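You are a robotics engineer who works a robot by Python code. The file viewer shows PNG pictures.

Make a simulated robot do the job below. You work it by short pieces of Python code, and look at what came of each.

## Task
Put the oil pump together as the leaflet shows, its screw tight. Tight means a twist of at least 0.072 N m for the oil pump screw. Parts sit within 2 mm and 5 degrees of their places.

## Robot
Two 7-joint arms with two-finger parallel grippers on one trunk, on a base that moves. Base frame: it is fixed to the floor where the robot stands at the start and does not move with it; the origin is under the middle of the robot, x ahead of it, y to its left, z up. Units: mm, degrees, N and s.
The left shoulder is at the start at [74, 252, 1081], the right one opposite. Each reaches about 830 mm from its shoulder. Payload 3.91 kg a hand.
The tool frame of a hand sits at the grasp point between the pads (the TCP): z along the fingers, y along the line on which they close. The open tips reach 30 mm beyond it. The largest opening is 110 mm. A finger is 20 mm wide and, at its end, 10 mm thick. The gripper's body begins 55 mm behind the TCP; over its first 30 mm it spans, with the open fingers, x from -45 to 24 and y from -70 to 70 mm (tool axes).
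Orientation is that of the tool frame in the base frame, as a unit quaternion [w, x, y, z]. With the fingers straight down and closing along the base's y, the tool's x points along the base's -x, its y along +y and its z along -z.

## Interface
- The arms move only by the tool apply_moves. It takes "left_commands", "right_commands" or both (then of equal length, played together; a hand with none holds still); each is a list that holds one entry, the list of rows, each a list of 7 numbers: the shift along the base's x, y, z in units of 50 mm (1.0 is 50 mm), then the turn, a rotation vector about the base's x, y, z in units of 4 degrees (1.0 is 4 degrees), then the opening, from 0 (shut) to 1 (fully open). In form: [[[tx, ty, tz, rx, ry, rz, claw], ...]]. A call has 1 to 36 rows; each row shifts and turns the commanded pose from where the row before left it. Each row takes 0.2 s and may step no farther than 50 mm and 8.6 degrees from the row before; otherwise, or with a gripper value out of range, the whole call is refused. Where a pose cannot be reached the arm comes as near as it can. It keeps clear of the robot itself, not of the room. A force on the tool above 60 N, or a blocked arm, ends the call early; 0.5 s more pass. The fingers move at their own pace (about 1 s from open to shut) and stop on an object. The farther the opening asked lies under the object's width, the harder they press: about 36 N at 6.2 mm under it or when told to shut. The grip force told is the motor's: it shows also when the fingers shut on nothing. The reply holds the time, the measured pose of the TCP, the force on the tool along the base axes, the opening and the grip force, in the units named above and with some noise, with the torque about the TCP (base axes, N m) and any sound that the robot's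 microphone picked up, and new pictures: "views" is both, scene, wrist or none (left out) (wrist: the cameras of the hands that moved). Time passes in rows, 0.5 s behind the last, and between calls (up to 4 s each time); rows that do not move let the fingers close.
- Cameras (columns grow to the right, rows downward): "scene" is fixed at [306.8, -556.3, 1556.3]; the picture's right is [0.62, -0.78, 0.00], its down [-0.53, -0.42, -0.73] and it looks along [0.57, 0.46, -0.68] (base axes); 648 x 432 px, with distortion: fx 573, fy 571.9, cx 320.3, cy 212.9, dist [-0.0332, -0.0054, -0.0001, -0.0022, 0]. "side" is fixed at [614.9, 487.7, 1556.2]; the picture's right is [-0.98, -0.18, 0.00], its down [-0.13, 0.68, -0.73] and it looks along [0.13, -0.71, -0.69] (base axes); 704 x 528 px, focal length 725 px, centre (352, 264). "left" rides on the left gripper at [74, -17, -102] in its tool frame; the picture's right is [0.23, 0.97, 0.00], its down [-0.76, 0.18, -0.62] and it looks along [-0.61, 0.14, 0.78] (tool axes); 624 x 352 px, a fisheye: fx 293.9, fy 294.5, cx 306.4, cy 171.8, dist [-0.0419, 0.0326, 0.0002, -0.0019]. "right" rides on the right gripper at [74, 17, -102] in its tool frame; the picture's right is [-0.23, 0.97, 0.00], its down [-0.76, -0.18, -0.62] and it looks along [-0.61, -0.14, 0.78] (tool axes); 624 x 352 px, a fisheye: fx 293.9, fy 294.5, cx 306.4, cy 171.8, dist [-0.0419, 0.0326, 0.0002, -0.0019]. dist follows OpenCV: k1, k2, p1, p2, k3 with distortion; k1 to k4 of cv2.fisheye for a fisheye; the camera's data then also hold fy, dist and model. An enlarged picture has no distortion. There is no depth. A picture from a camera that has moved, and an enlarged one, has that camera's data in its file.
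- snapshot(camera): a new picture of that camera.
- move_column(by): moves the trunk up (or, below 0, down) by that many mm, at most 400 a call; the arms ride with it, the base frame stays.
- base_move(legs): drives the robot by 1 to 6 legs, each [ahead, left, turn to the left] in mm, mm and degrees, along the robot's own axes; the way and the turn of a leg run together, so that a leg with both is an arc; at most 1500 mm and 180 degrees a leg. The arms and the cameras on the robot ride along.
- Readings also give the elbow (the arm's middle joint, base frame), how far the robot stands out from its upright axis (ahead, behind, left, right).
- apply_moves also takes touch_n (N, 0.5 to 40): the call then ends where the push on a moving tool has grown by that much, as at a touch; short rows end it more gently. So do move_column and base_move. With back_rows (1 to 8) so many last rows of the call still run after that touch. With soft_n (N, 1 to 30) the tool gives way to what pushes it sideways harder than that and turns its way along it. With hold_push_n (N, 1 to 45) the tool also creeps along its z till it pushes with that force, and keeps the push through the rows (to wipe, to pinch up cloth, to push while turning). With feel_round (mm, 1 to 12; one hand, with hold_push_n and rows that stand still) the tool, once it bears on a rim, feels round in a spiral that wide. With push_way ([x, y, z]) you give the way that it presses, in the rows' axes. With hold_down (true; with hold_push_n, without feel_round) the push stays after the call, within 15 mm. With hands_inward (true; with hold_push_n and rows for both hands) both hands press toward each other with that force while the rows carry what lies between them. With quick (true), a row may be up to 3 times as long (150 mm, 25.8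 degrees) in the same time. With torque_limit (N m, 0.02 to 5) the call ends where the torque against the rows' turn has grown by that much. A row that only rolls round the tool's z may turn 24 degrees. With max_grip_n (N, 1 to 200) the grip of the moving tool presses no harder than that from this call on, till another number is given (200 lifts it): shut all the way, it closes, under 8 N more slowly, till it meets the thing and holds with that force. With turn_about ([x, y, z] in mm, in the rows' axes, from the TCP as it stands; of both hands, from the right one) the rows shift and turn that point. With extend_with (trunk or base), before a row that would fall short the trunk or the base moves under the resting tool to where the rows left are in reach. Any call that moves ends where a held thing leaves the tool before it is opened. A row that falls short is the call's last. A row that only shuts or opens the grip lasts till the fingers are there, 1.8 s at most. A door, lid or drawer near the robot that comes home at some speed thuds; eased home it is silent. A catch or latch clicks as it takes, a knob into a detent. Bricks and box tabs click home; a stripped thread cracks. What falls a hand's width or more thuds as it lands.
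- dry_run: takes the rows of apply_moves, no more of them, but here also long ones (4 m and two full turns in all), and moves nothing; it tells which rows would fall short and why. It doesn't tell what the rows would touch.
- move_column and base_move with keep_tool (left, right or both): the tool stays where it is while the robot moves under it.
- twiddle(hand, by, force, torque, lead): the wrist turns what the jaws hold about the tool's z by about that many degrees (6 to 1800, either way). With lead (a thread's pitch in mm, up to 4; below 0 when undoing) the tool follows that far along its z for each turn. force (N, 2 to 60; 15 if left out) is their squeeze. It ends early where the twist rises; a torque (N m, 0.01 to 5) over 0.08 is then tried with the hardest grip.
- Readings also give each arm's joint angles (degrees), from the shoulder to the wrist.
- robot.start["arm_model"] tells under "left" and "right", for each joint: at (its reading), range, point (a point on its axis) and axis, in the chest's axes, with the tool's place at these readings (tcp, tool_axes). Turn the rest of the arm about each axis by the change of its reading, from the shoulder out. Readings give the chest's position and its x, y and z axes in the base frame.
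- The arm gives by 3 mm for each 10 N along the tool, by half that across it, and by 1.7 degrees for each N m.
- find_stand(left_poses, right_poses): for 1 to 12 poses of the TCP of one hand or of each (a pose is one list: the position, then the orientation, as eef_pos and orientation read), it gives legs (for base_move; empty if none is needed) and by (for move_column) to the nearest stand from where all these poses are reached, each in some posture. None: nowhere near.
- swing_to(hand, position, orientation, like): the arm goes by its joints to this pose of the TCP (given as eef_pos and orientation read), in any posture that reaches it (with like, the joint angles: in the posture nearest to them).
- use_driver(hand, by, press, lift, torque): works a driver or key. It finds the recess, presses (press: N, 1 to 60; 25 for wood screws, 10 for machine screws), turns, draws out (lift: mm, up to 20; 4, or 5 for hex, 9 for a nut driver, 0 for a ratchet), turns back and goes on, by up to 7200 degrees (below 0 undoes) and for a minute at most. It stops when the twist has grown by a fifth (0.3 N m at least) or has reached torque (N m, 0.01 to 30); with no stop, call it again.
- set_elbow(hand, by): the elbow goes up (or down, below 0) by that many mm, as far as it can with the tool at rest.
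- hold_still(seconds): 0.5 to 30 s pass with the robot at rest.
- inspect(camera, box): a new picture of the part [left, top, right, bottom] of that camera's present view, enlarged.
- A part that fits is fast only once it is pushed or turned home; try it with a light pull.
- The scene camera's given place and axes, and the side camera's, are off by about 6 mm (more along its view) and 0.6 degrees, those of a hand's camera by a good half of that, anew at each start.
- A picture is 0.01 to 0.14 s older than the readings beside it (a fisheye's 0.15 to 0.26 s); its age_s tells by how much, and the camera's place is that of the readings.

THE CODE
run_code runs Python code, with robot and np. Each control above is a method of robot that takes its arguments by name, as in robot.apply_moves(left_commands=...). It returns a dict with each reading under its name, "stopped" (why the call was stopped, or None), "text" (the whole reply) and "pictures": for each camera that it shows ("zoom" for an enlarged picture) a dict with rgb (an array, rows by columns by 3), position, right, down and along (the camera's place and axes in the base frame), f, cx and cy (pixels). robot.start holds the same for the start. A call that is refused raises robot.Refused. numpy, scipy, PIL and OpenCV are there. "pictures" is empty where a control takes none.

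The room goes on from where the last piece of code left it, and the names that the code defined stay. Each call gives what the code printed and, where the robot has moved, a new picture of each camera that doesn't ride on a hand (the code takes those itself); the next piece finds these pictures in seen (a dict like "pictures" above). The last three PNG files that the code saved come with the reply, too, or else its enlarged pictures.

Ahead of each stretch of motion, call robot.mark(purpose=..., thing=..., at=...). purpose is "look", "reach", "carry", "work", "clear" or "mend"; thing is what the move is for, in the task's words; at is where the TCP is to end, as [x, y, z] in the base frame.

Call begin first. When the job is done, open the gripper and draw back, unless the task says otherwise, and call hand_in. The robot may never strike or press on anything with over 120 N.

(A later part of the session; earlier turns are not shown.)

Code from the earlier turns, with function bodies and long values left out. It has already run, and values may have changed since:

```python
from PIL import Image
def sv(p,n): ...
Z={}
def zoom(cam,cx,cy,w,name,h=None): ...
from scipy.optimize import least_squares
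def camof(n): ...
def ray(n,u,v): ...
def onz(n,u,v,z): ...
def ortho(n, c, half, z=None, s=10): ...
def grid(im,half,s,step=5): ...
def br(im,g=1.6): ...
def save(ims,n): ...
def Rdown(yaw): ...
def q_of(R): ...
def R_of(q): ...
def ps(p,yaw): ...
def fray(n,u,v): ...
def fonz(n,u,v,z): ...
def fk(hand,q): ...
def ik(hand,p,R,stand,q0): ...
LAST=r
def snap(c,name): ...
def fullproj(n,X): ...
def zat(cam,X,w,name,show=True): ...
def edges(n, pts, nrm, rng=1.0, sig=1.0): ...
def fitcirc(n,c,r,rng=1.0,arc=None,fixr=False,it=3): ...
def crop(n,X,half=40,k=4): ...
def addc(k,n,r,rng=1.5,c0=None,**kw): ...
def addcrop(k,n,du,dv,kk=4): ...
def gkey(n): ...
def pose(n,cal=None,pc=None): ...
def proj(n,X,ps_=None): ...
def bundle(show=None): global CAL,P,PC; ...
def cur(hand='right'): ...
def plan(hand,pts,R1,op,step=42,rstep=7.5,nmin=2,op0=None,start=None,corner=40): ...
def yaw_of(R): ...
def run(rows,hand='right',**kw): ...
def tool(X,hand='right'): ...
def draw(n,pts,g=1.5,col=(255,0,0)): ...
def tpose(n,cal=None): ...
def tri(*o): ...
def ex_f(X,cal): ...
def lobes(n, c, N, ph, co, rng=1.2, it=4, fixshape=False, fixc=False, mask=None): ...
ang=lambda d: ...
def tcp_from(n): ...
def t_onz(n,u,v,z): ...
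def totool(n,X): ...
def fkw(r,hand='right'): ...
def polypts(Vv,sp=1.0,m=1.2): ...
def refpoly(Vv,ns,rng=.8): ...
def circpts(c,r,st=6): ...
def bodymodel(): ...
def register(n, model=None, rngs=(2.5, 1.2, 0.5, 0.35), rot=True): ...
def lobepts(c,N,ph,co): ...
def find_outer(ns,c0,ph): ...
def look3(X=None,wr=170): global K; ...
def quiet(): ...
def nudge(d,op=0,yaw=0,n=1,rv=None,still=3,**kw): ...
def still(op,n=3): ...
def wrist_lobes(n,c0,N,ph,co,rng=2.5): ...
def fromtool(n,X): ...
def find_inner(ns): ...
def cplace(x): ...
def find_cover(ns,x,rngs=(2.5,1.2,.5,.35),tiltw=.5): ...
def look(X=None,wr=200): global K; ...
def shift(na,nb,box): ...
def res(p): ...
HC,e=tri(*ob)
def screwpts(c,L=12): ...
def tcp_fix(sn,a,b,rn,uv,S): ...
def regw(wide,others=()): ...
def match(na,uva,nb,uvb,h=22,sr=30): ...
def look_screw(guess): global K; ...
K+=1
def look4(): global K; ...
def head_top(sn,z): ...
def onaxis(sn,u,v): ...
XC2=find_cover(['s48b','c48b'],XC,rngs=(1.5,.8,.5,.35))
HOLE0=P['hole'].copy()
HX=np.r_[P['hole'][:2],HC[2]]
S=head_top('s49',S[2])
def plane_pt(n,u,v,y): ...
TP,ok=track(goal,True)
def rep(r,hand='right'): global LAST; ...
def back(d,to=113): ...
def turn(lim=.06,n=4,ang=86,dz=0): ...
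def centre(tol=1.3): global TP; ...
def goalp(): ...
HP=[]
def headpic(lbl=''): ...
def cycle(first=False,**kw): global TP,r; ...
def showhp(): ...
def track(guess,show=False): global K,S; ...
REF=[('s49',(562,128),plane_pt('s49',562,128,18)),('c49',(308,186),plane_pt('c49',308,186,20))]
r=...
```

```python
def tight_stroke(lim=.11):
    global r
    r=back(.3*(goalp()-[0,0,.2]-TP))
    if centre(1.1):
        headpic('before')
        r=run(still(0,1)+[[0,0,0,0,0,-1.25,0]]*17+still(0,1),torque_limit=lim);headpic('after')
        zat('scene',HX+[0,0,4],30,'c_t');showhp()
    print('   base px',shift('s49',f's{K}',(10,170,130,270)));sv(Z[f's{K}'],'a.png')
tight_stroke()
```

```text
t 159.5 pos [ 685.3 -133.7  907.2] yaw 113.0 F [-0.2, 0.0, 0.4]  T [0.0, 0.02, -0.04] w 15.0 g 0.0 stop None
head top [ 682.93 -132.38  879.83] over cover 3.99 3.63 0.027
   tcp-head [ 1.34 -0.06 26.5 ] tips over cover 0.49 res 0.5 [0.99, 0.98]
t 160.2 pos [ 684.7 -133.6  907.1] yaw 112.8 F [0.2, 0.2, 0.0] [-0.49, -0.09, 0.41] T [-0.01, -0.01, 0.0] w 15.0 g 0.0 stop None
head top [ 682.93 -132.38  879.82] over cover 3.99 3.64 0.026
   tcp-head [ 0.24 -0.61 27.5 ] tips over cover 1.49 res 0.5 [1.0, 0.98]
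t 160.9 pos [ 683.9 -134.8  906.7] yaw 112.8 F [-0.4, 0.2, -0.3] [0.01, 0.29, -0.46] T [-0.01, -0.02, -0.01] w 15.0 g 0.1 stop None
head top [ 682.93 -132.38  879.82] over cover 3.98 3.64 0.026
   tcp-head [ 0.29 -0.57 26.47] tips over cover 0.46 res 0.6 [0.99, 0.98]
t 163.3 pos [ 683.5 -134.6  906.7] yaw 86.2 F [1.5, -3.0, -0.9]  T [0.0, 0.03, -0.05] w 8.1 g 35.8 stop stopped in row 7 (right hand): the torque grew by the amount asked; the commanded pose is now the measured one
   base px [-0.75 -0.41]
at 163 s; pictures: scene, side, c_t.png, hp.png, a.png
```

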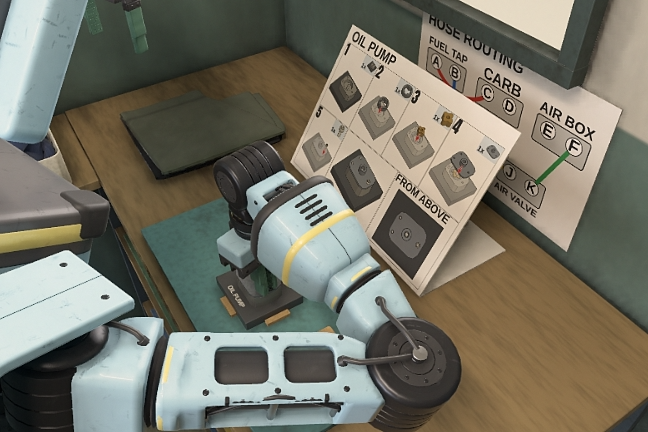

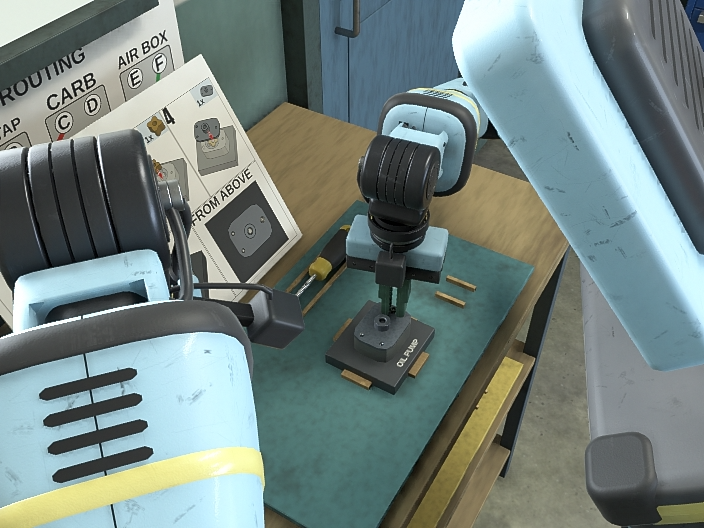

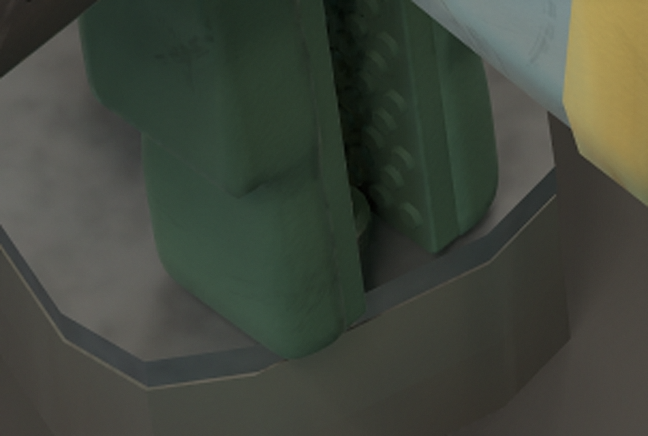

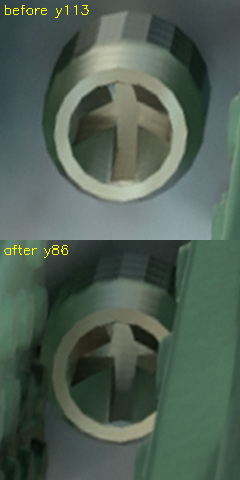

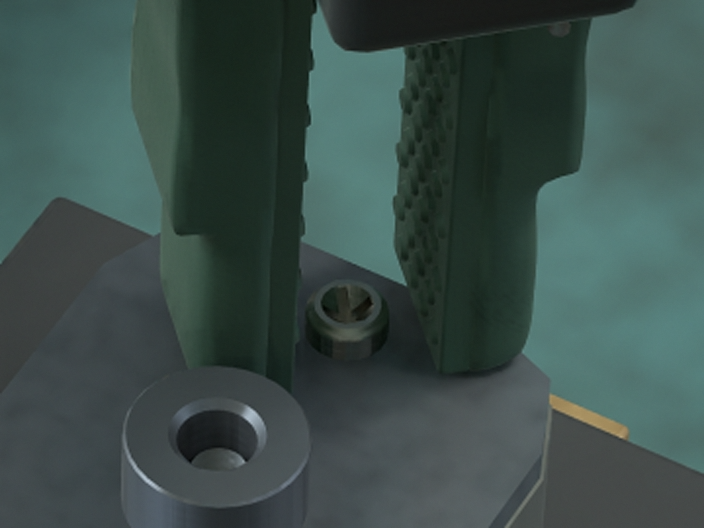

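```python
def tz(n=3):
    T=[LAST['right_ft_torque']];Fs=[]
    for i in range(n): q=robot.hold_still(seconds=.5);T.append(q['right_ft_torque']);Fs.append(q['right_mean force'])
    T=np.array(T);print('Tz',T[:,2],'mean %.3f'%T[:,2].mean(),'F',np.mean(Fs,0));return T[:,2].mean()
headpic('before')
r=run([[0,0,0,0,0,-.5,0]]*2+still(0,1),torque_limit=.22);m=tz();headpic('after');showhp()
```

```text
t 164.4 pos [ 683.4 -134.7  906.7] yaw 82.5 F [0.9, 0.3, -0.4]  T [-0.01, 0.03, 0.02] w 8.1 g 35.7 stop None
Tz [ 0.02  0.01 -0.01 -0.01] mean 0.002 F [ 0.05 -0.27  0.01]
at 166 s; pictures: scene, side, hp.png
```

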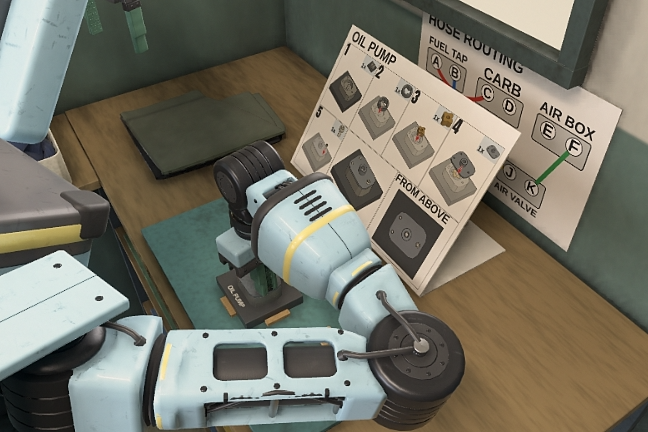

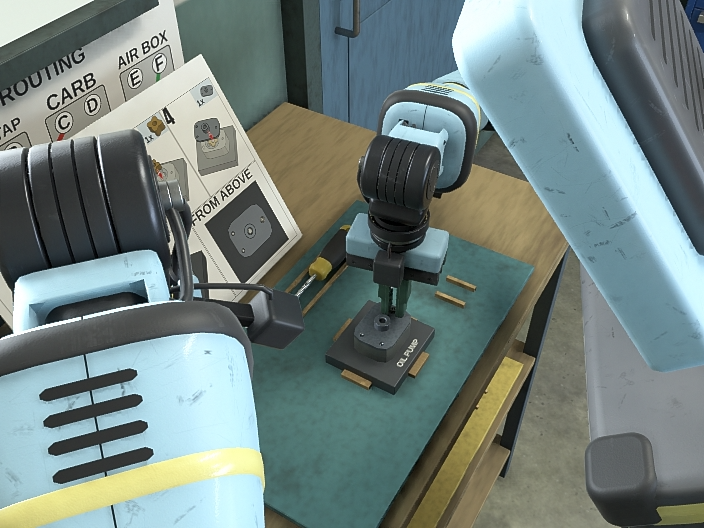

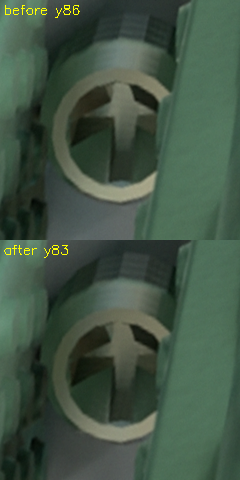

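```python
r=back([-.2,.3,.7]);TP,ok=track(goalp(),True);zat('right',HX+[0,0,4],60,'r_t')
```

```text
t 167.2 pos [ 683.8 -133.6  906.9] yaw 113.1 F [0.7, -0.9, 0.1]  T [0.0, 0.04, 0.01] w 14.8 g 0.0 stop None
head top [ 682.89 -132.38  879.68] over cover 3.84 3.65 0.031
   tcp-head [-0.58 -0.58 27.64] tips over cover 1.48 res 0.4 [1.0, 0.97]
at 167 s; pictures: scene, side, s75.png, c75.png, r_t.png
```

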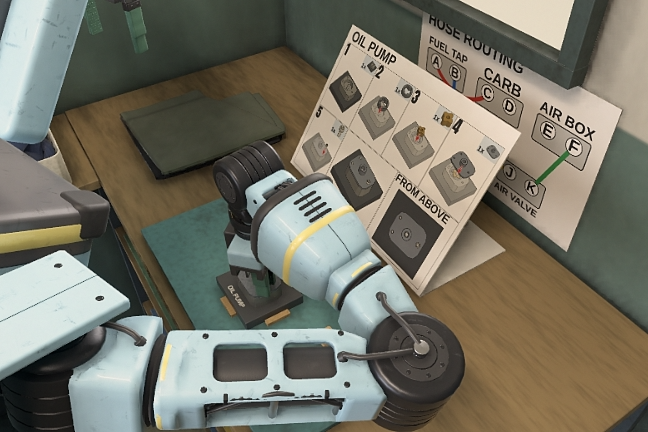

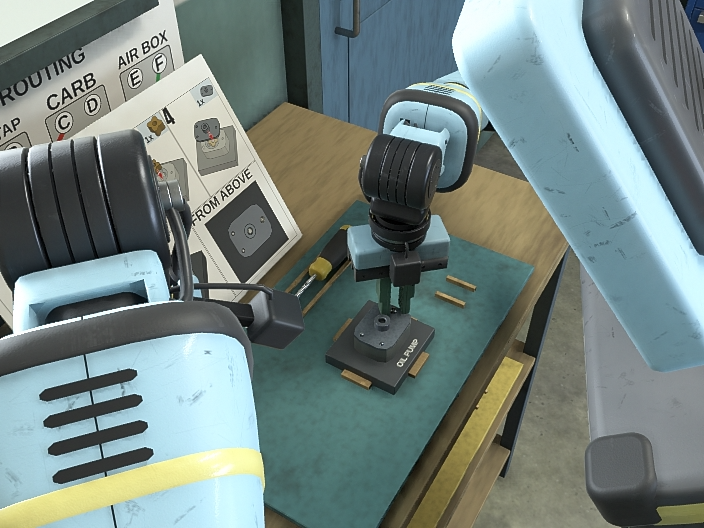

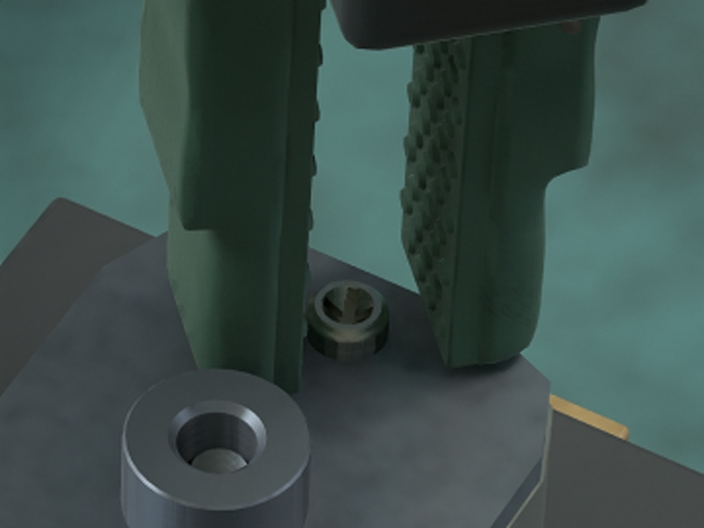

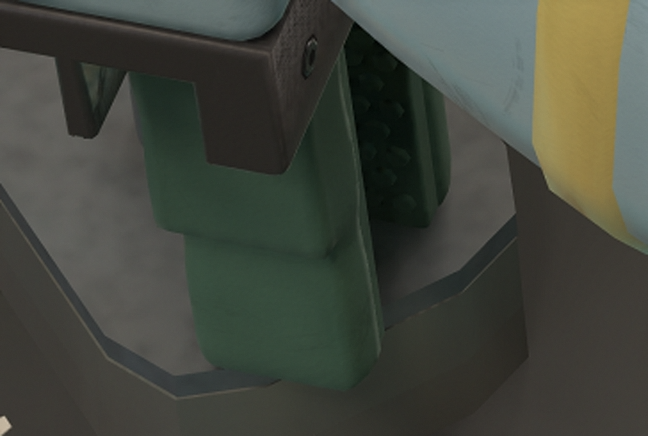

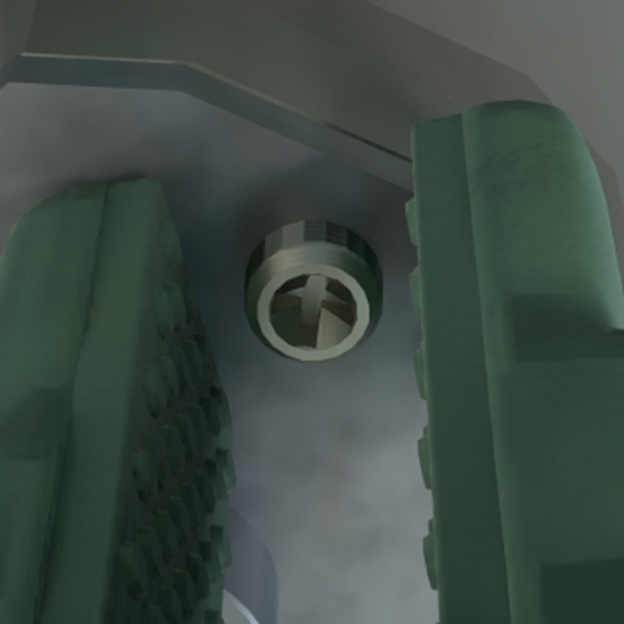

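```python
headpic('before')
r=run(still(0,1)+[[0,0,0,0,0,-.75,0]]*26+still(0,1),torque_limit=.11);headpic('after');showhp();zat('right',HX+[0,0,4],60,'r_t');zat('side',HX+[0,0,10],60,'s_t')
```

```text
t 173.2 pos [ 684.2 -133.2  906.8] yaw 70.4 F [-0.4, -0.2, -0.6]  T [-0.01, 0.03, -0.03] w 7.3 g 35.9 stop stopped in row 17 (right hand): the torque grew by the amount asked; the commanded pose is now the measured one
at 173 s; pictures: scene, side, hp.png, r_t.png, s_t.png
```

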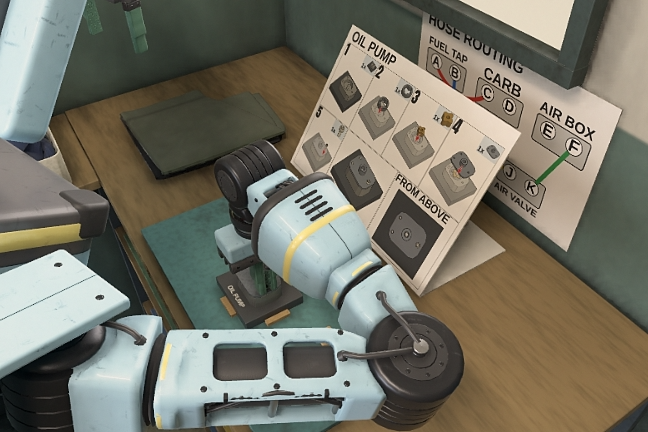

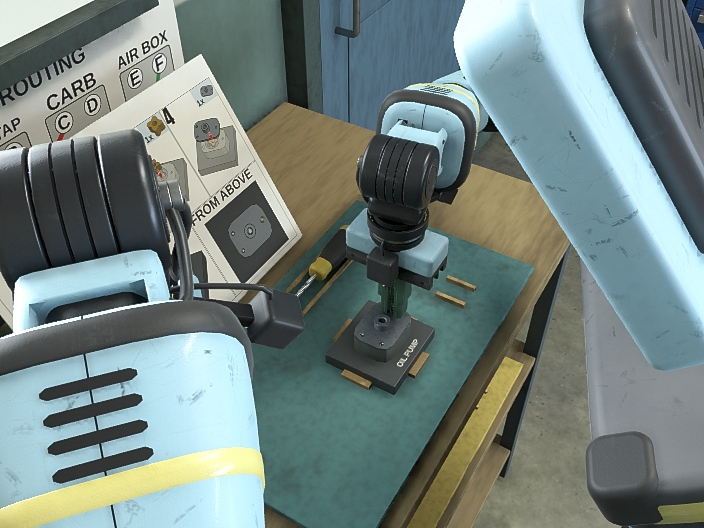

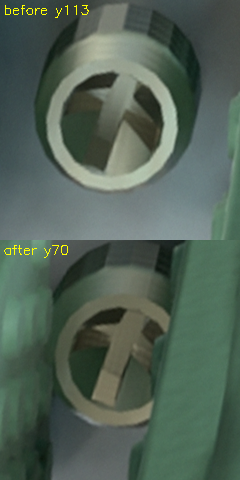

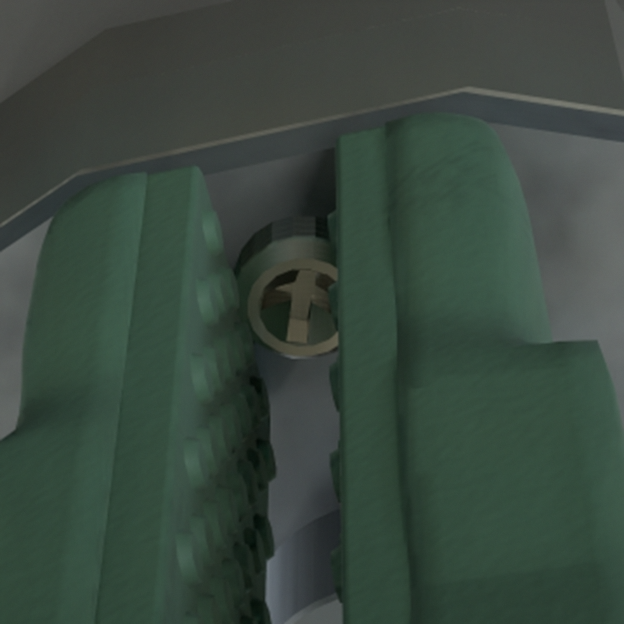

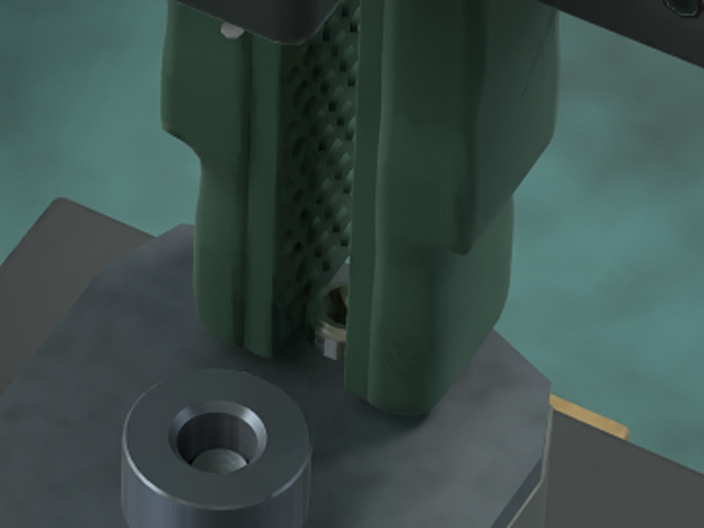

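```python
headpic('before')
r=run([[0,0,0,0,0,-.5,0]]*16+still(0,1),torque_limit=.11);headpic('after');showhp();zat('right',HX+[0,0,4],60,'r_t')
```

```text
t 174.1 pos [ 684.2 -133.2  906.8] yaw 68.6 F [0.4, 0.4, 0.3]  T [0.0, -0.03, -0.02] w 7.3 g 35.9 stop stopped in row 3 (right hand): the torque grew by the amount asked; the commanded pose is now the measured one
at 174 s; pictures: scene, side, hp.png, r_t.png
```

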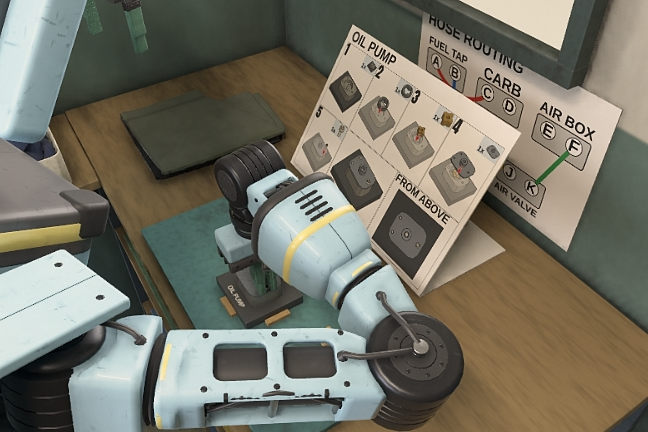

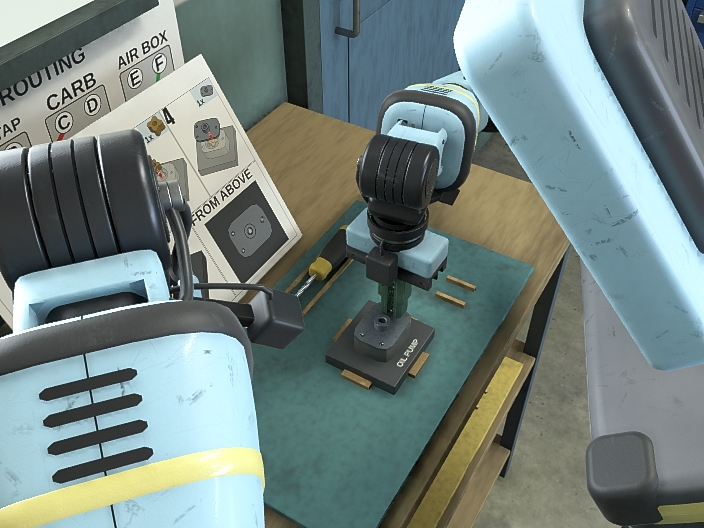

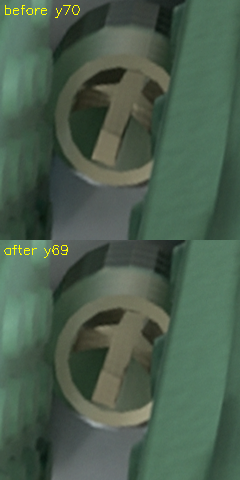

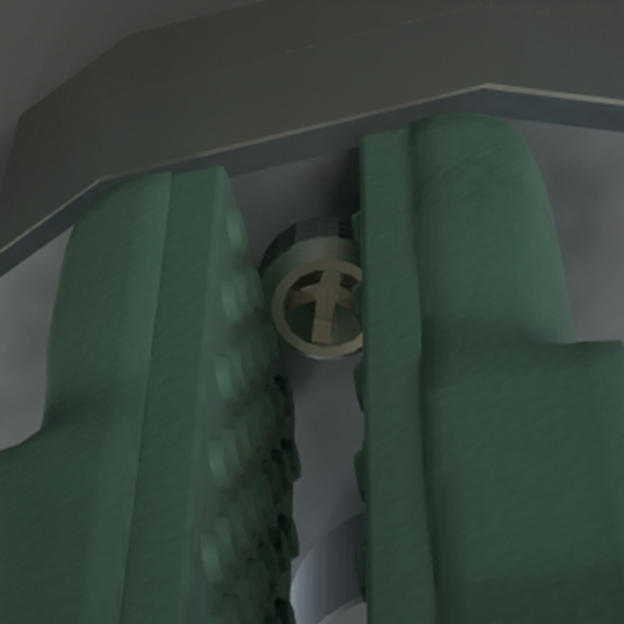

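```python
m=tz(2);headpic('before')
r=run([[0,0,0,0,0,-.5,0]]*18+still(0,1),torque_limit=.14);headpic('after');showhp();zat('right',HX+[0,0,4],60,'r_t');zat('scene',HX+[0,0,4],30,'c_t')
```

```text
Tz [-0.02  0.    0.01] mean -0.003 F [ 0.21 -0.03  0.27]
t 180.3 pos [ 683.1 -133.   907.3] yaw 32.6 F [-0.3, 0.8, 0.4]  T [0.01, 0.02, 0.05] w 7.3 g 36.2 stop None
at 180 s; pictures: scene, side, hp.png, r_t.png, c_t.png
```

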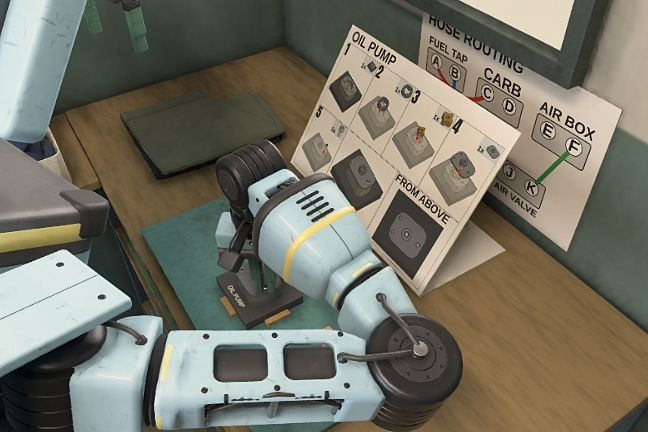

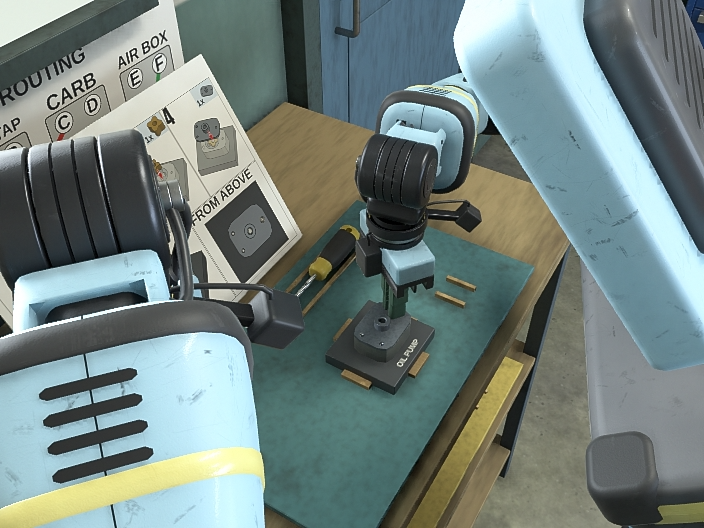

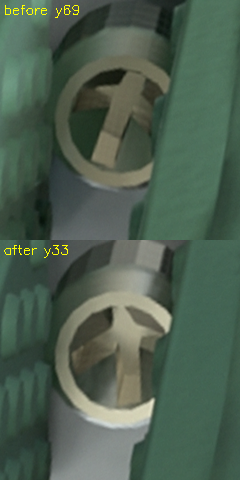

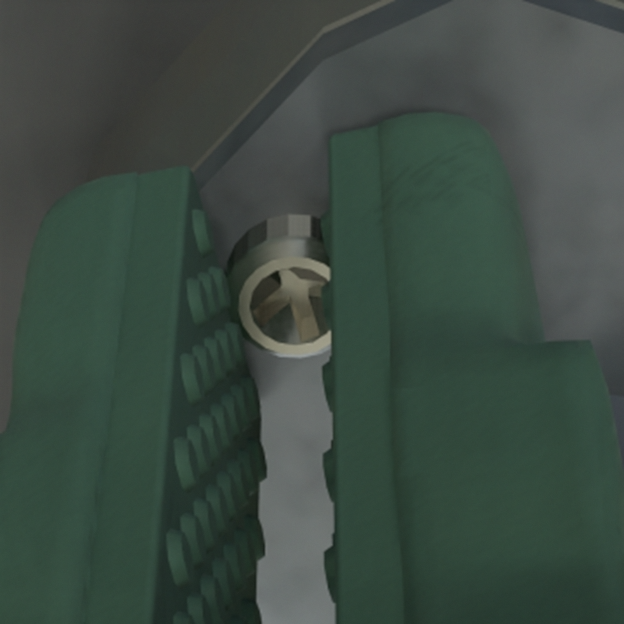

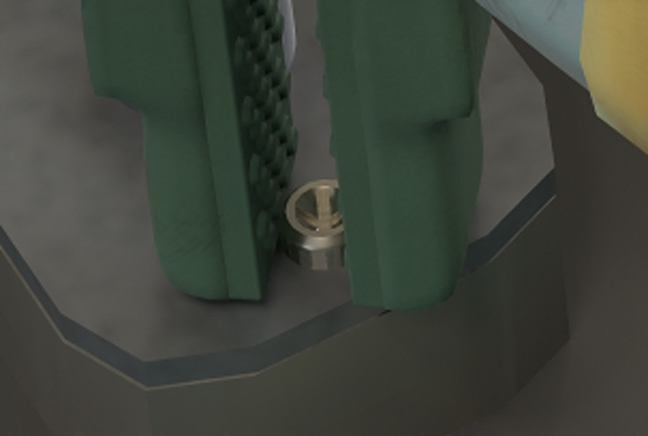

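```python
headpic('before');T=[]
for i in range(3):
    r=run([[0,0,0,0,0,-2.7/4,0]]);T.append(r['right_ft_torque'][2])
print(T,np.mean(T));headpic('after');showhp()
zat('scene',HX+[0,0,3],20,'c_t',False);S=np.r_[S[:2],HC[2]+3.75]
c,rr,e=fitcirc('c_t',S,3.65,.5,arc=np.r_[40:260:3.]);print(c,rr,e,onaxis('c_t',*proj('c_t',c))[2]-HC[2])
u,v=proj('c_t',c);im=draw('c_t',np.vstack([circpts(c,3.65,30)[0],circpts(c-[0,0,3.75],4.6,30)[0]]),1.3)
Image.fromarray(im[int(v)-60:int(v)+90,int(u)-100:int(u)+100]).resize((1000,750),Image.LANCZOS).save('a.png')
```

```text
t 180.7 pos [ 683.2 -133.   907.3] yaw 30.3 F [-0.3, -0.4, 0.4]  T [-0.01, -0.05, 0.08] w 7.3 g 36.4 stop None
t 181.2 pos [ 683.2 -133.   907.3] yaw 27.2 F [-0.6, 0.1, 0.4]  T [0.01, -0.02, 0.04] w 7.6 g 35.9 stop None
t 181.6 pos [ 683.  -133.   907.3] yaw 24.5 F [3.5, -0.5, 0.6]  T [0.02, -0.05, 0.03] w 7.6 g 35.7 stop None
[0.08, 0.04, 0.03] 0.049999999999999996
[ 682.94 -132.23  879.59] 3.64931257930565 0.01718306797565396 3.940939759039452
at 182 s; pictures: scene, side, hp.png, a.png
```

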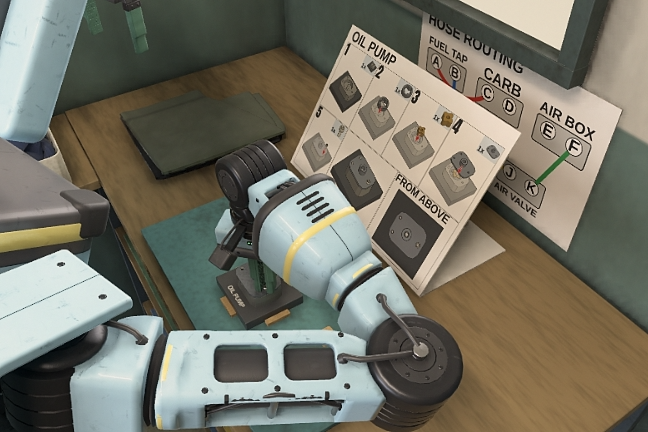

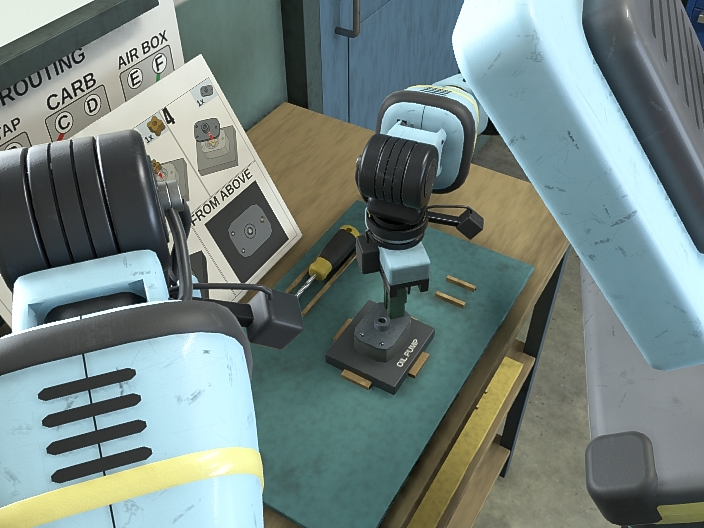

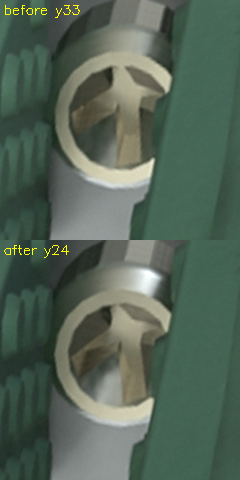

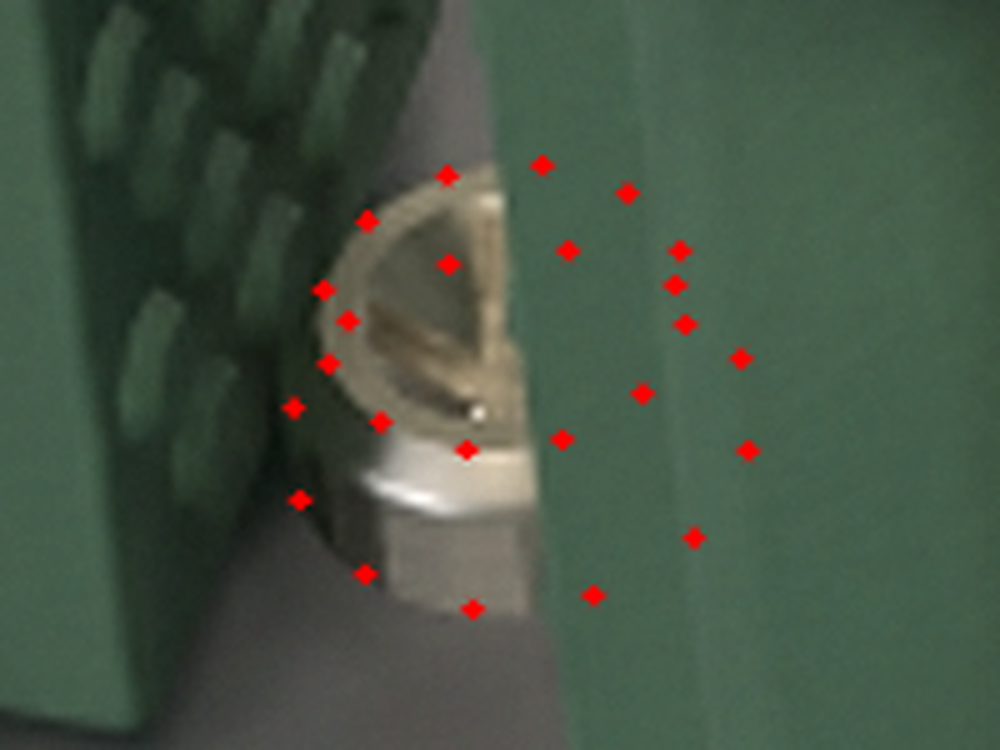

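```python
S[2]=HC[2]+3.85
r=back([.25,.25,-.55]);TP,ok=track(goalp());S[2]=HC[2]+3.85
h=TP[2]-30-HC[2]
def final(lim=.14):
    global r
    headpic('before')
    sp=[1.5,1.5,1.8,2,2.2,2.4,2.6,2.8,3,3.3,3.6,3.9,4.2,4.5,5,5.5,6,6.5,7]
    r=run(still(0,2)+[[0,0,0,0,0,-a/4,0] for a in sp],torque_limit=lim);headpic('after');showhp();zat('right',HX+[0,0,4],60,'r_t');zat('side',HX+[0,0,10],60,'s_t')
if ok and .7<h<1.4 and np.linalg.norm((TP-S)[:2])<1.2: final()
```

```text
t 183.5 pos [ 684.3 -133.7  907.7] yaw 113.0 F [0.3, 0.0, 0.3]  T [0.01, -0.02, 0.0] w 15.4 g 0.1 stop None
head top [ 682.84 -132.39  879.6 ] over cover 3.76 3.64 0.026
   tcp-head [ 0.47 -0.75 27.95] tips over cover 1.71 res 0.4 [1.0, 0.97]
at 184 s; pictures: scene, side, 602_zoom.png, 604_zoom.png
```

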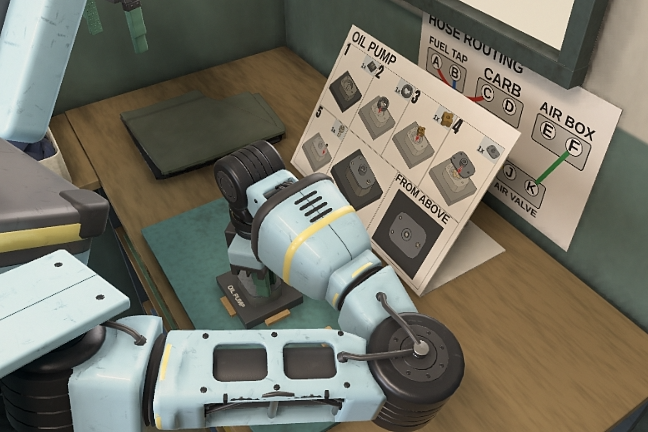

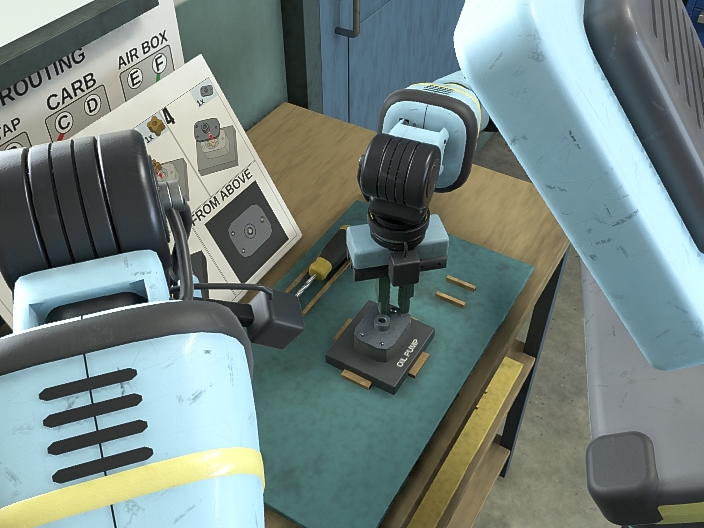

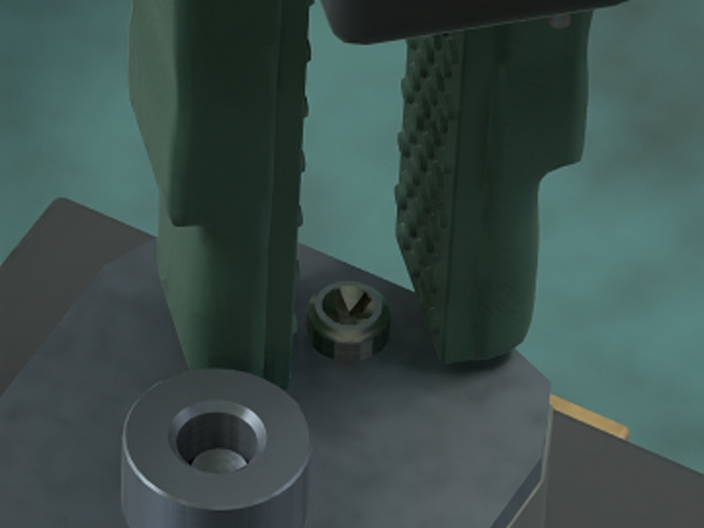

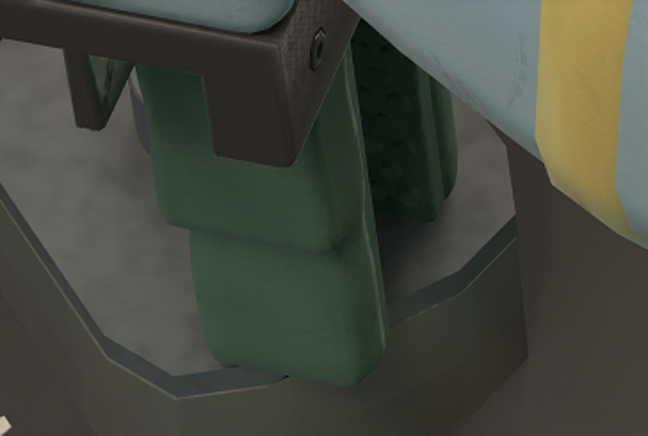

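```python
nudge([-.45,.7,-.75],op=15,still=2);TP,ok=track(goalp());S[2]=HC[2]+3.85;h=TP[2]-30-HC[2]
if ok and .6<h<1.45 and np.linalg.norm((TP-S)[:2])<1.3: final()
```

```text
t 184.2 pos [ 684.2 -134.3  906.7] yaw 113.0 F [-0.6, 0.0, -0.3] [-0.2, 0.36, 0.3] T [-0.01, 0.0, -0.02] w 15.4 g 0.2 stop None
head top [ 682.84 -132.39  879.6 ] over cover 3.76 3.64 0.026
   tcp-head [ 0.4  -0.69 26.9 ] tips over cover 0.66 res 0.4 [1.0, 0.97]
t 191.9 pos [ 684.4 -134.1  906.7] yaw 43.7 F [2.9, -0.9, 3.2]  T [-0.03, -0.12, 0.12] w 7.8 g 36.2 stop None
at 192 s; pictures: scene, side, hp.png, r_t.png, s_t.png
```

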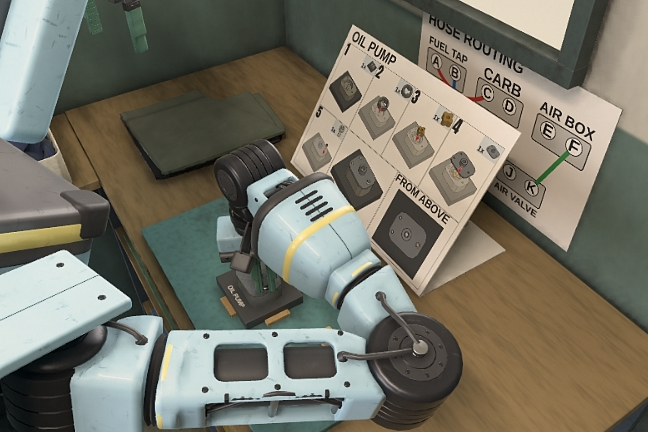

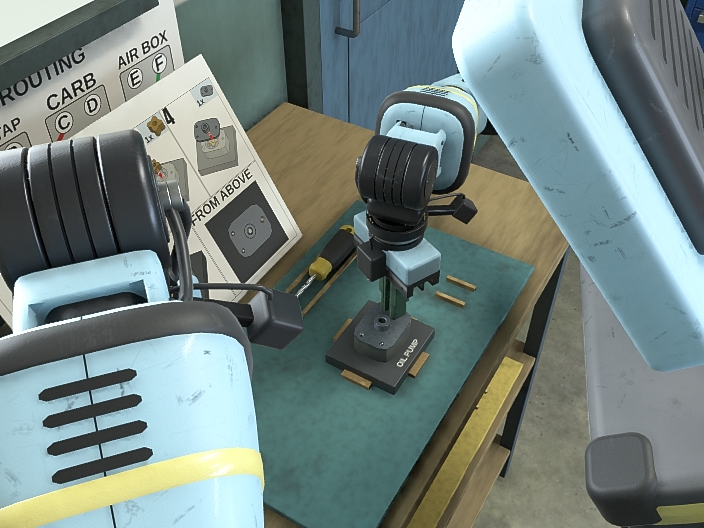

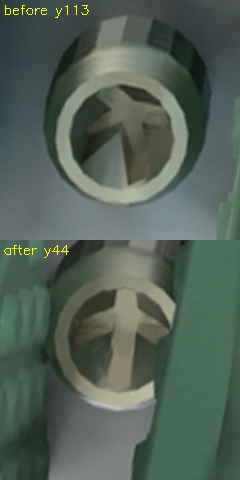

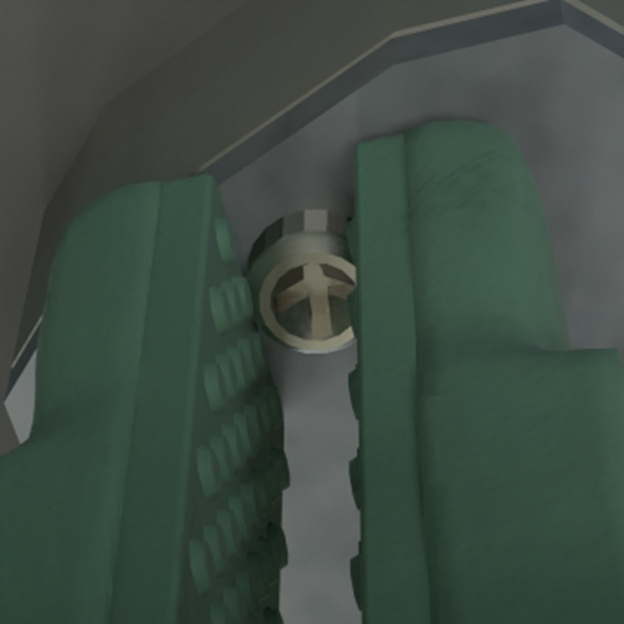

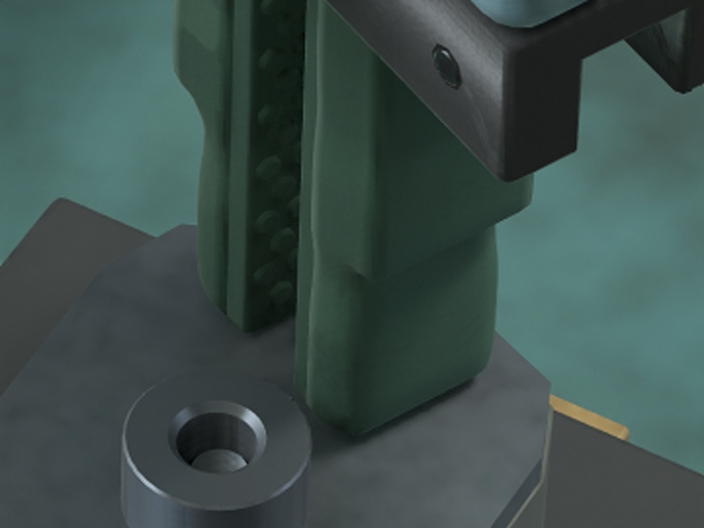

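```python
headpic('before');T=[]
for dz in(.9,0):
    r=run([[0,0,dz/50,0,0,-8.5/4,0]]);T.append(r['right_ft_torque'][2])
print(T);headpic('after');showhp();zat('scene',HX+[0,0,3],20,'c_t2')
```

```text
t 192.4 pos [ 684.5 -134.2  906.7] yaw 35.5 F [1.6, -2.1, -0.4]  T [-0.05, -0.03, 0.09] w 7.4 g 35.4 stop None
t 193.0 pos [ 684.1 -132.8  907. ] yaw 26.8 F [1.4, -2.1, 2.9]  T [-0.02, -0.08, 0.04] w 7.4 g 35.9 stop None
[0.09, 0.04]
at 193 s; pictures: scene, side, hp.png, c_t2.png
```

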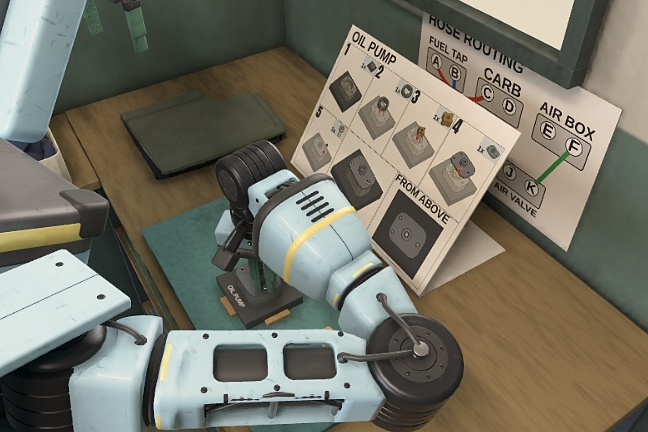

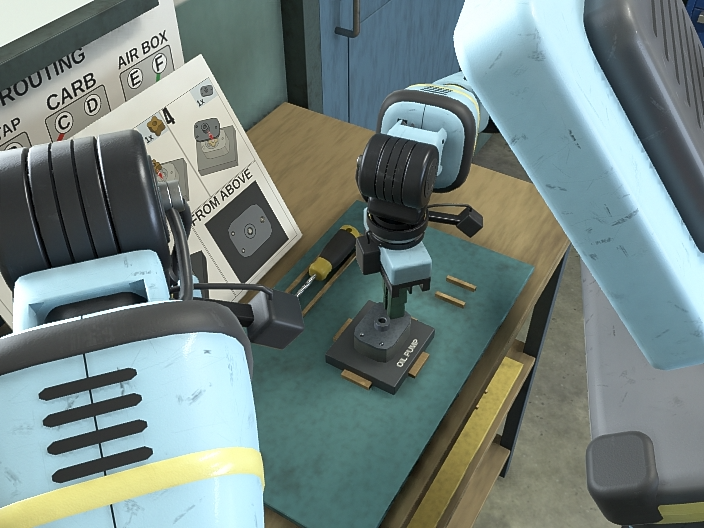

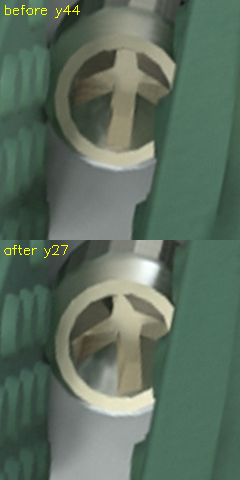

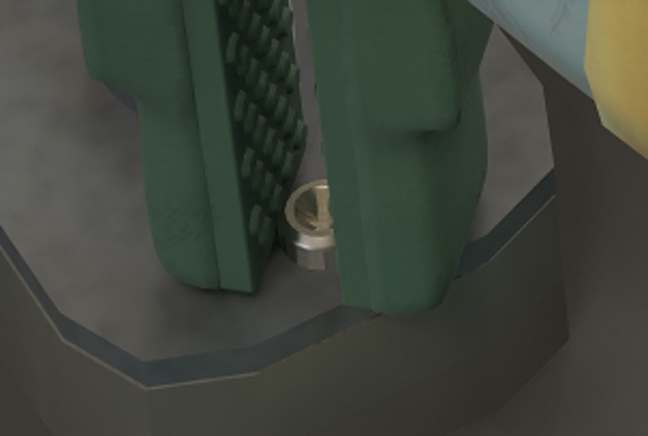

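```python
robot.mark(purpose='clear',thing='oil pump screw',at=[660,-200,1030])
r=run(still(15,1))
zs=[6,8,8,8,8,8,8,8,8,8,8,8,8,7,6,4,2];n=len(zs)
rows=[[(-24/(n-3) if i>2 else 0)/50,(-66/(n-3) if i>2 else 0)/50,z/50,0,0,-(.3 if i<2 else 1.75)/4,(15 if i<3 else 110)/110] for i,z in enumerate(zs)]
r=run(rows,torque_limit=.03)
```

```text
t 193.5 pos [ 684.  -132.8  906.7] yaw 26.7 F [-0.2, 0.3, 0.8] [0.91, -0.34, 1.57] T [0.0, 0.01, 0.01] w 15.5 g 0.4 stop None
t 197.3 pos [ 660.5 -199.4 1029.2] yaw -0.3 F [-0.3, -0.4, 0.2]  T [0.0, 0.03, -0.04] w 109.6 g 0.0 stop None
at 197 s; pictures: scene, side
```

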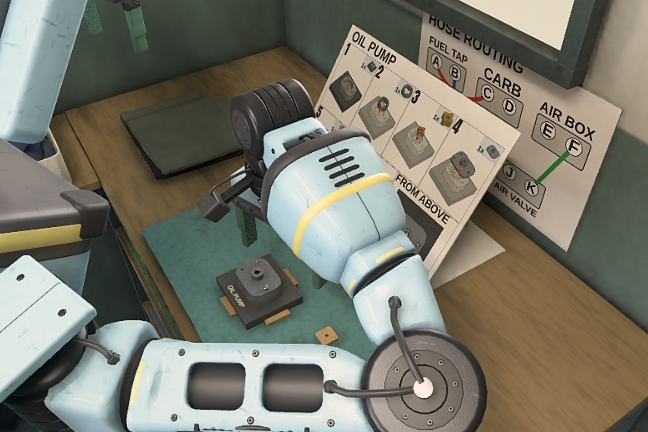

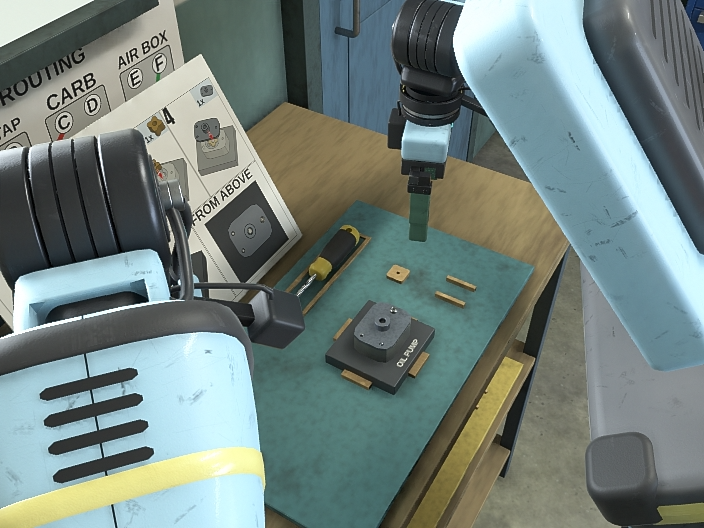

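```python
zat('side',P['pocket']+[0,0,5],90,'s_end');zat('scene',P['pocket']+[0,0,5],75,'c_end');zat('right',P['pocket'],110,'r_end')
xe=find_cover(['s_end','c_end'],XC2,rngs=(1,.5,.35))
for k in('pinA_top','pinB_top'):
    ob=[(n,*proj(n,fitcirc(n,P[k]+[-.33,.92,0],1.8,.5)[0])) for n in('s_end','c_end')];print(k,tri(*ob)[0]-P[k])
ob=[(n,*proj(n,fitcirc(n,np.r_[S[:2],HC[2]+3.8],3.65,.5)[0])) for n in('s_end','c_end')];X,e=tri(*ob);print('head top',X,e,X[2]-HC[2],X-HOLE0)
print('base px',shift('s5_body','s_end',(500,360,660,520)))
```

```text
cover [ 0.03  1.23  0.13 -0.07  0.16  0.12] 396 469 in tool 
pinA_top [-0.34  1.12  0.05]
pinB_top [-0.3  1.1  0.2]
head top [ 682.86 -132.16  879.82] [0.02, 0.02] 3.9888627763453997 [-0.34  1.15  8.16]
base px [0.8  5.35]
at 197 s; pictures: s_end.png, c_end.png, r_end.png
```

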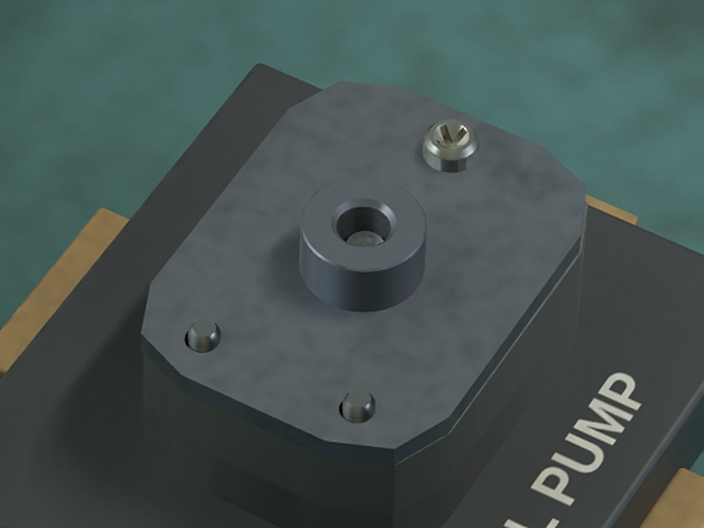

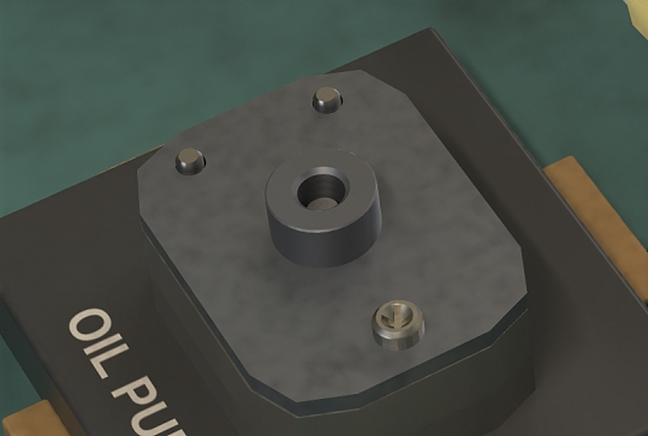

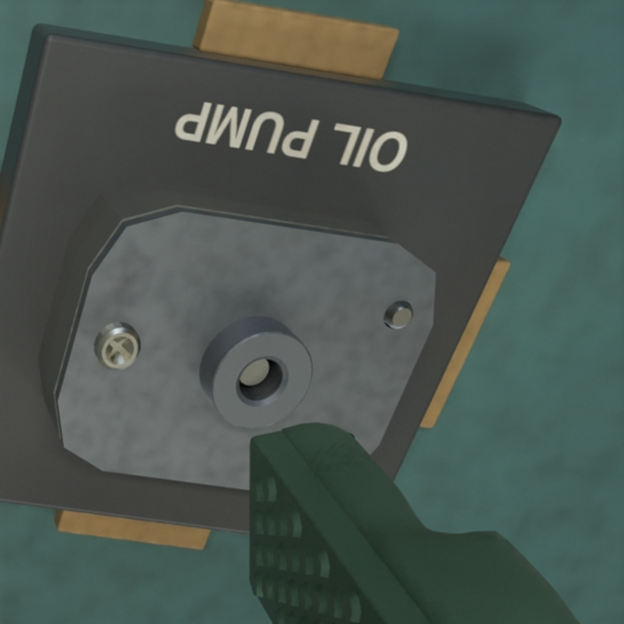

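Request:
hand_in()

```text
Handed in.
```

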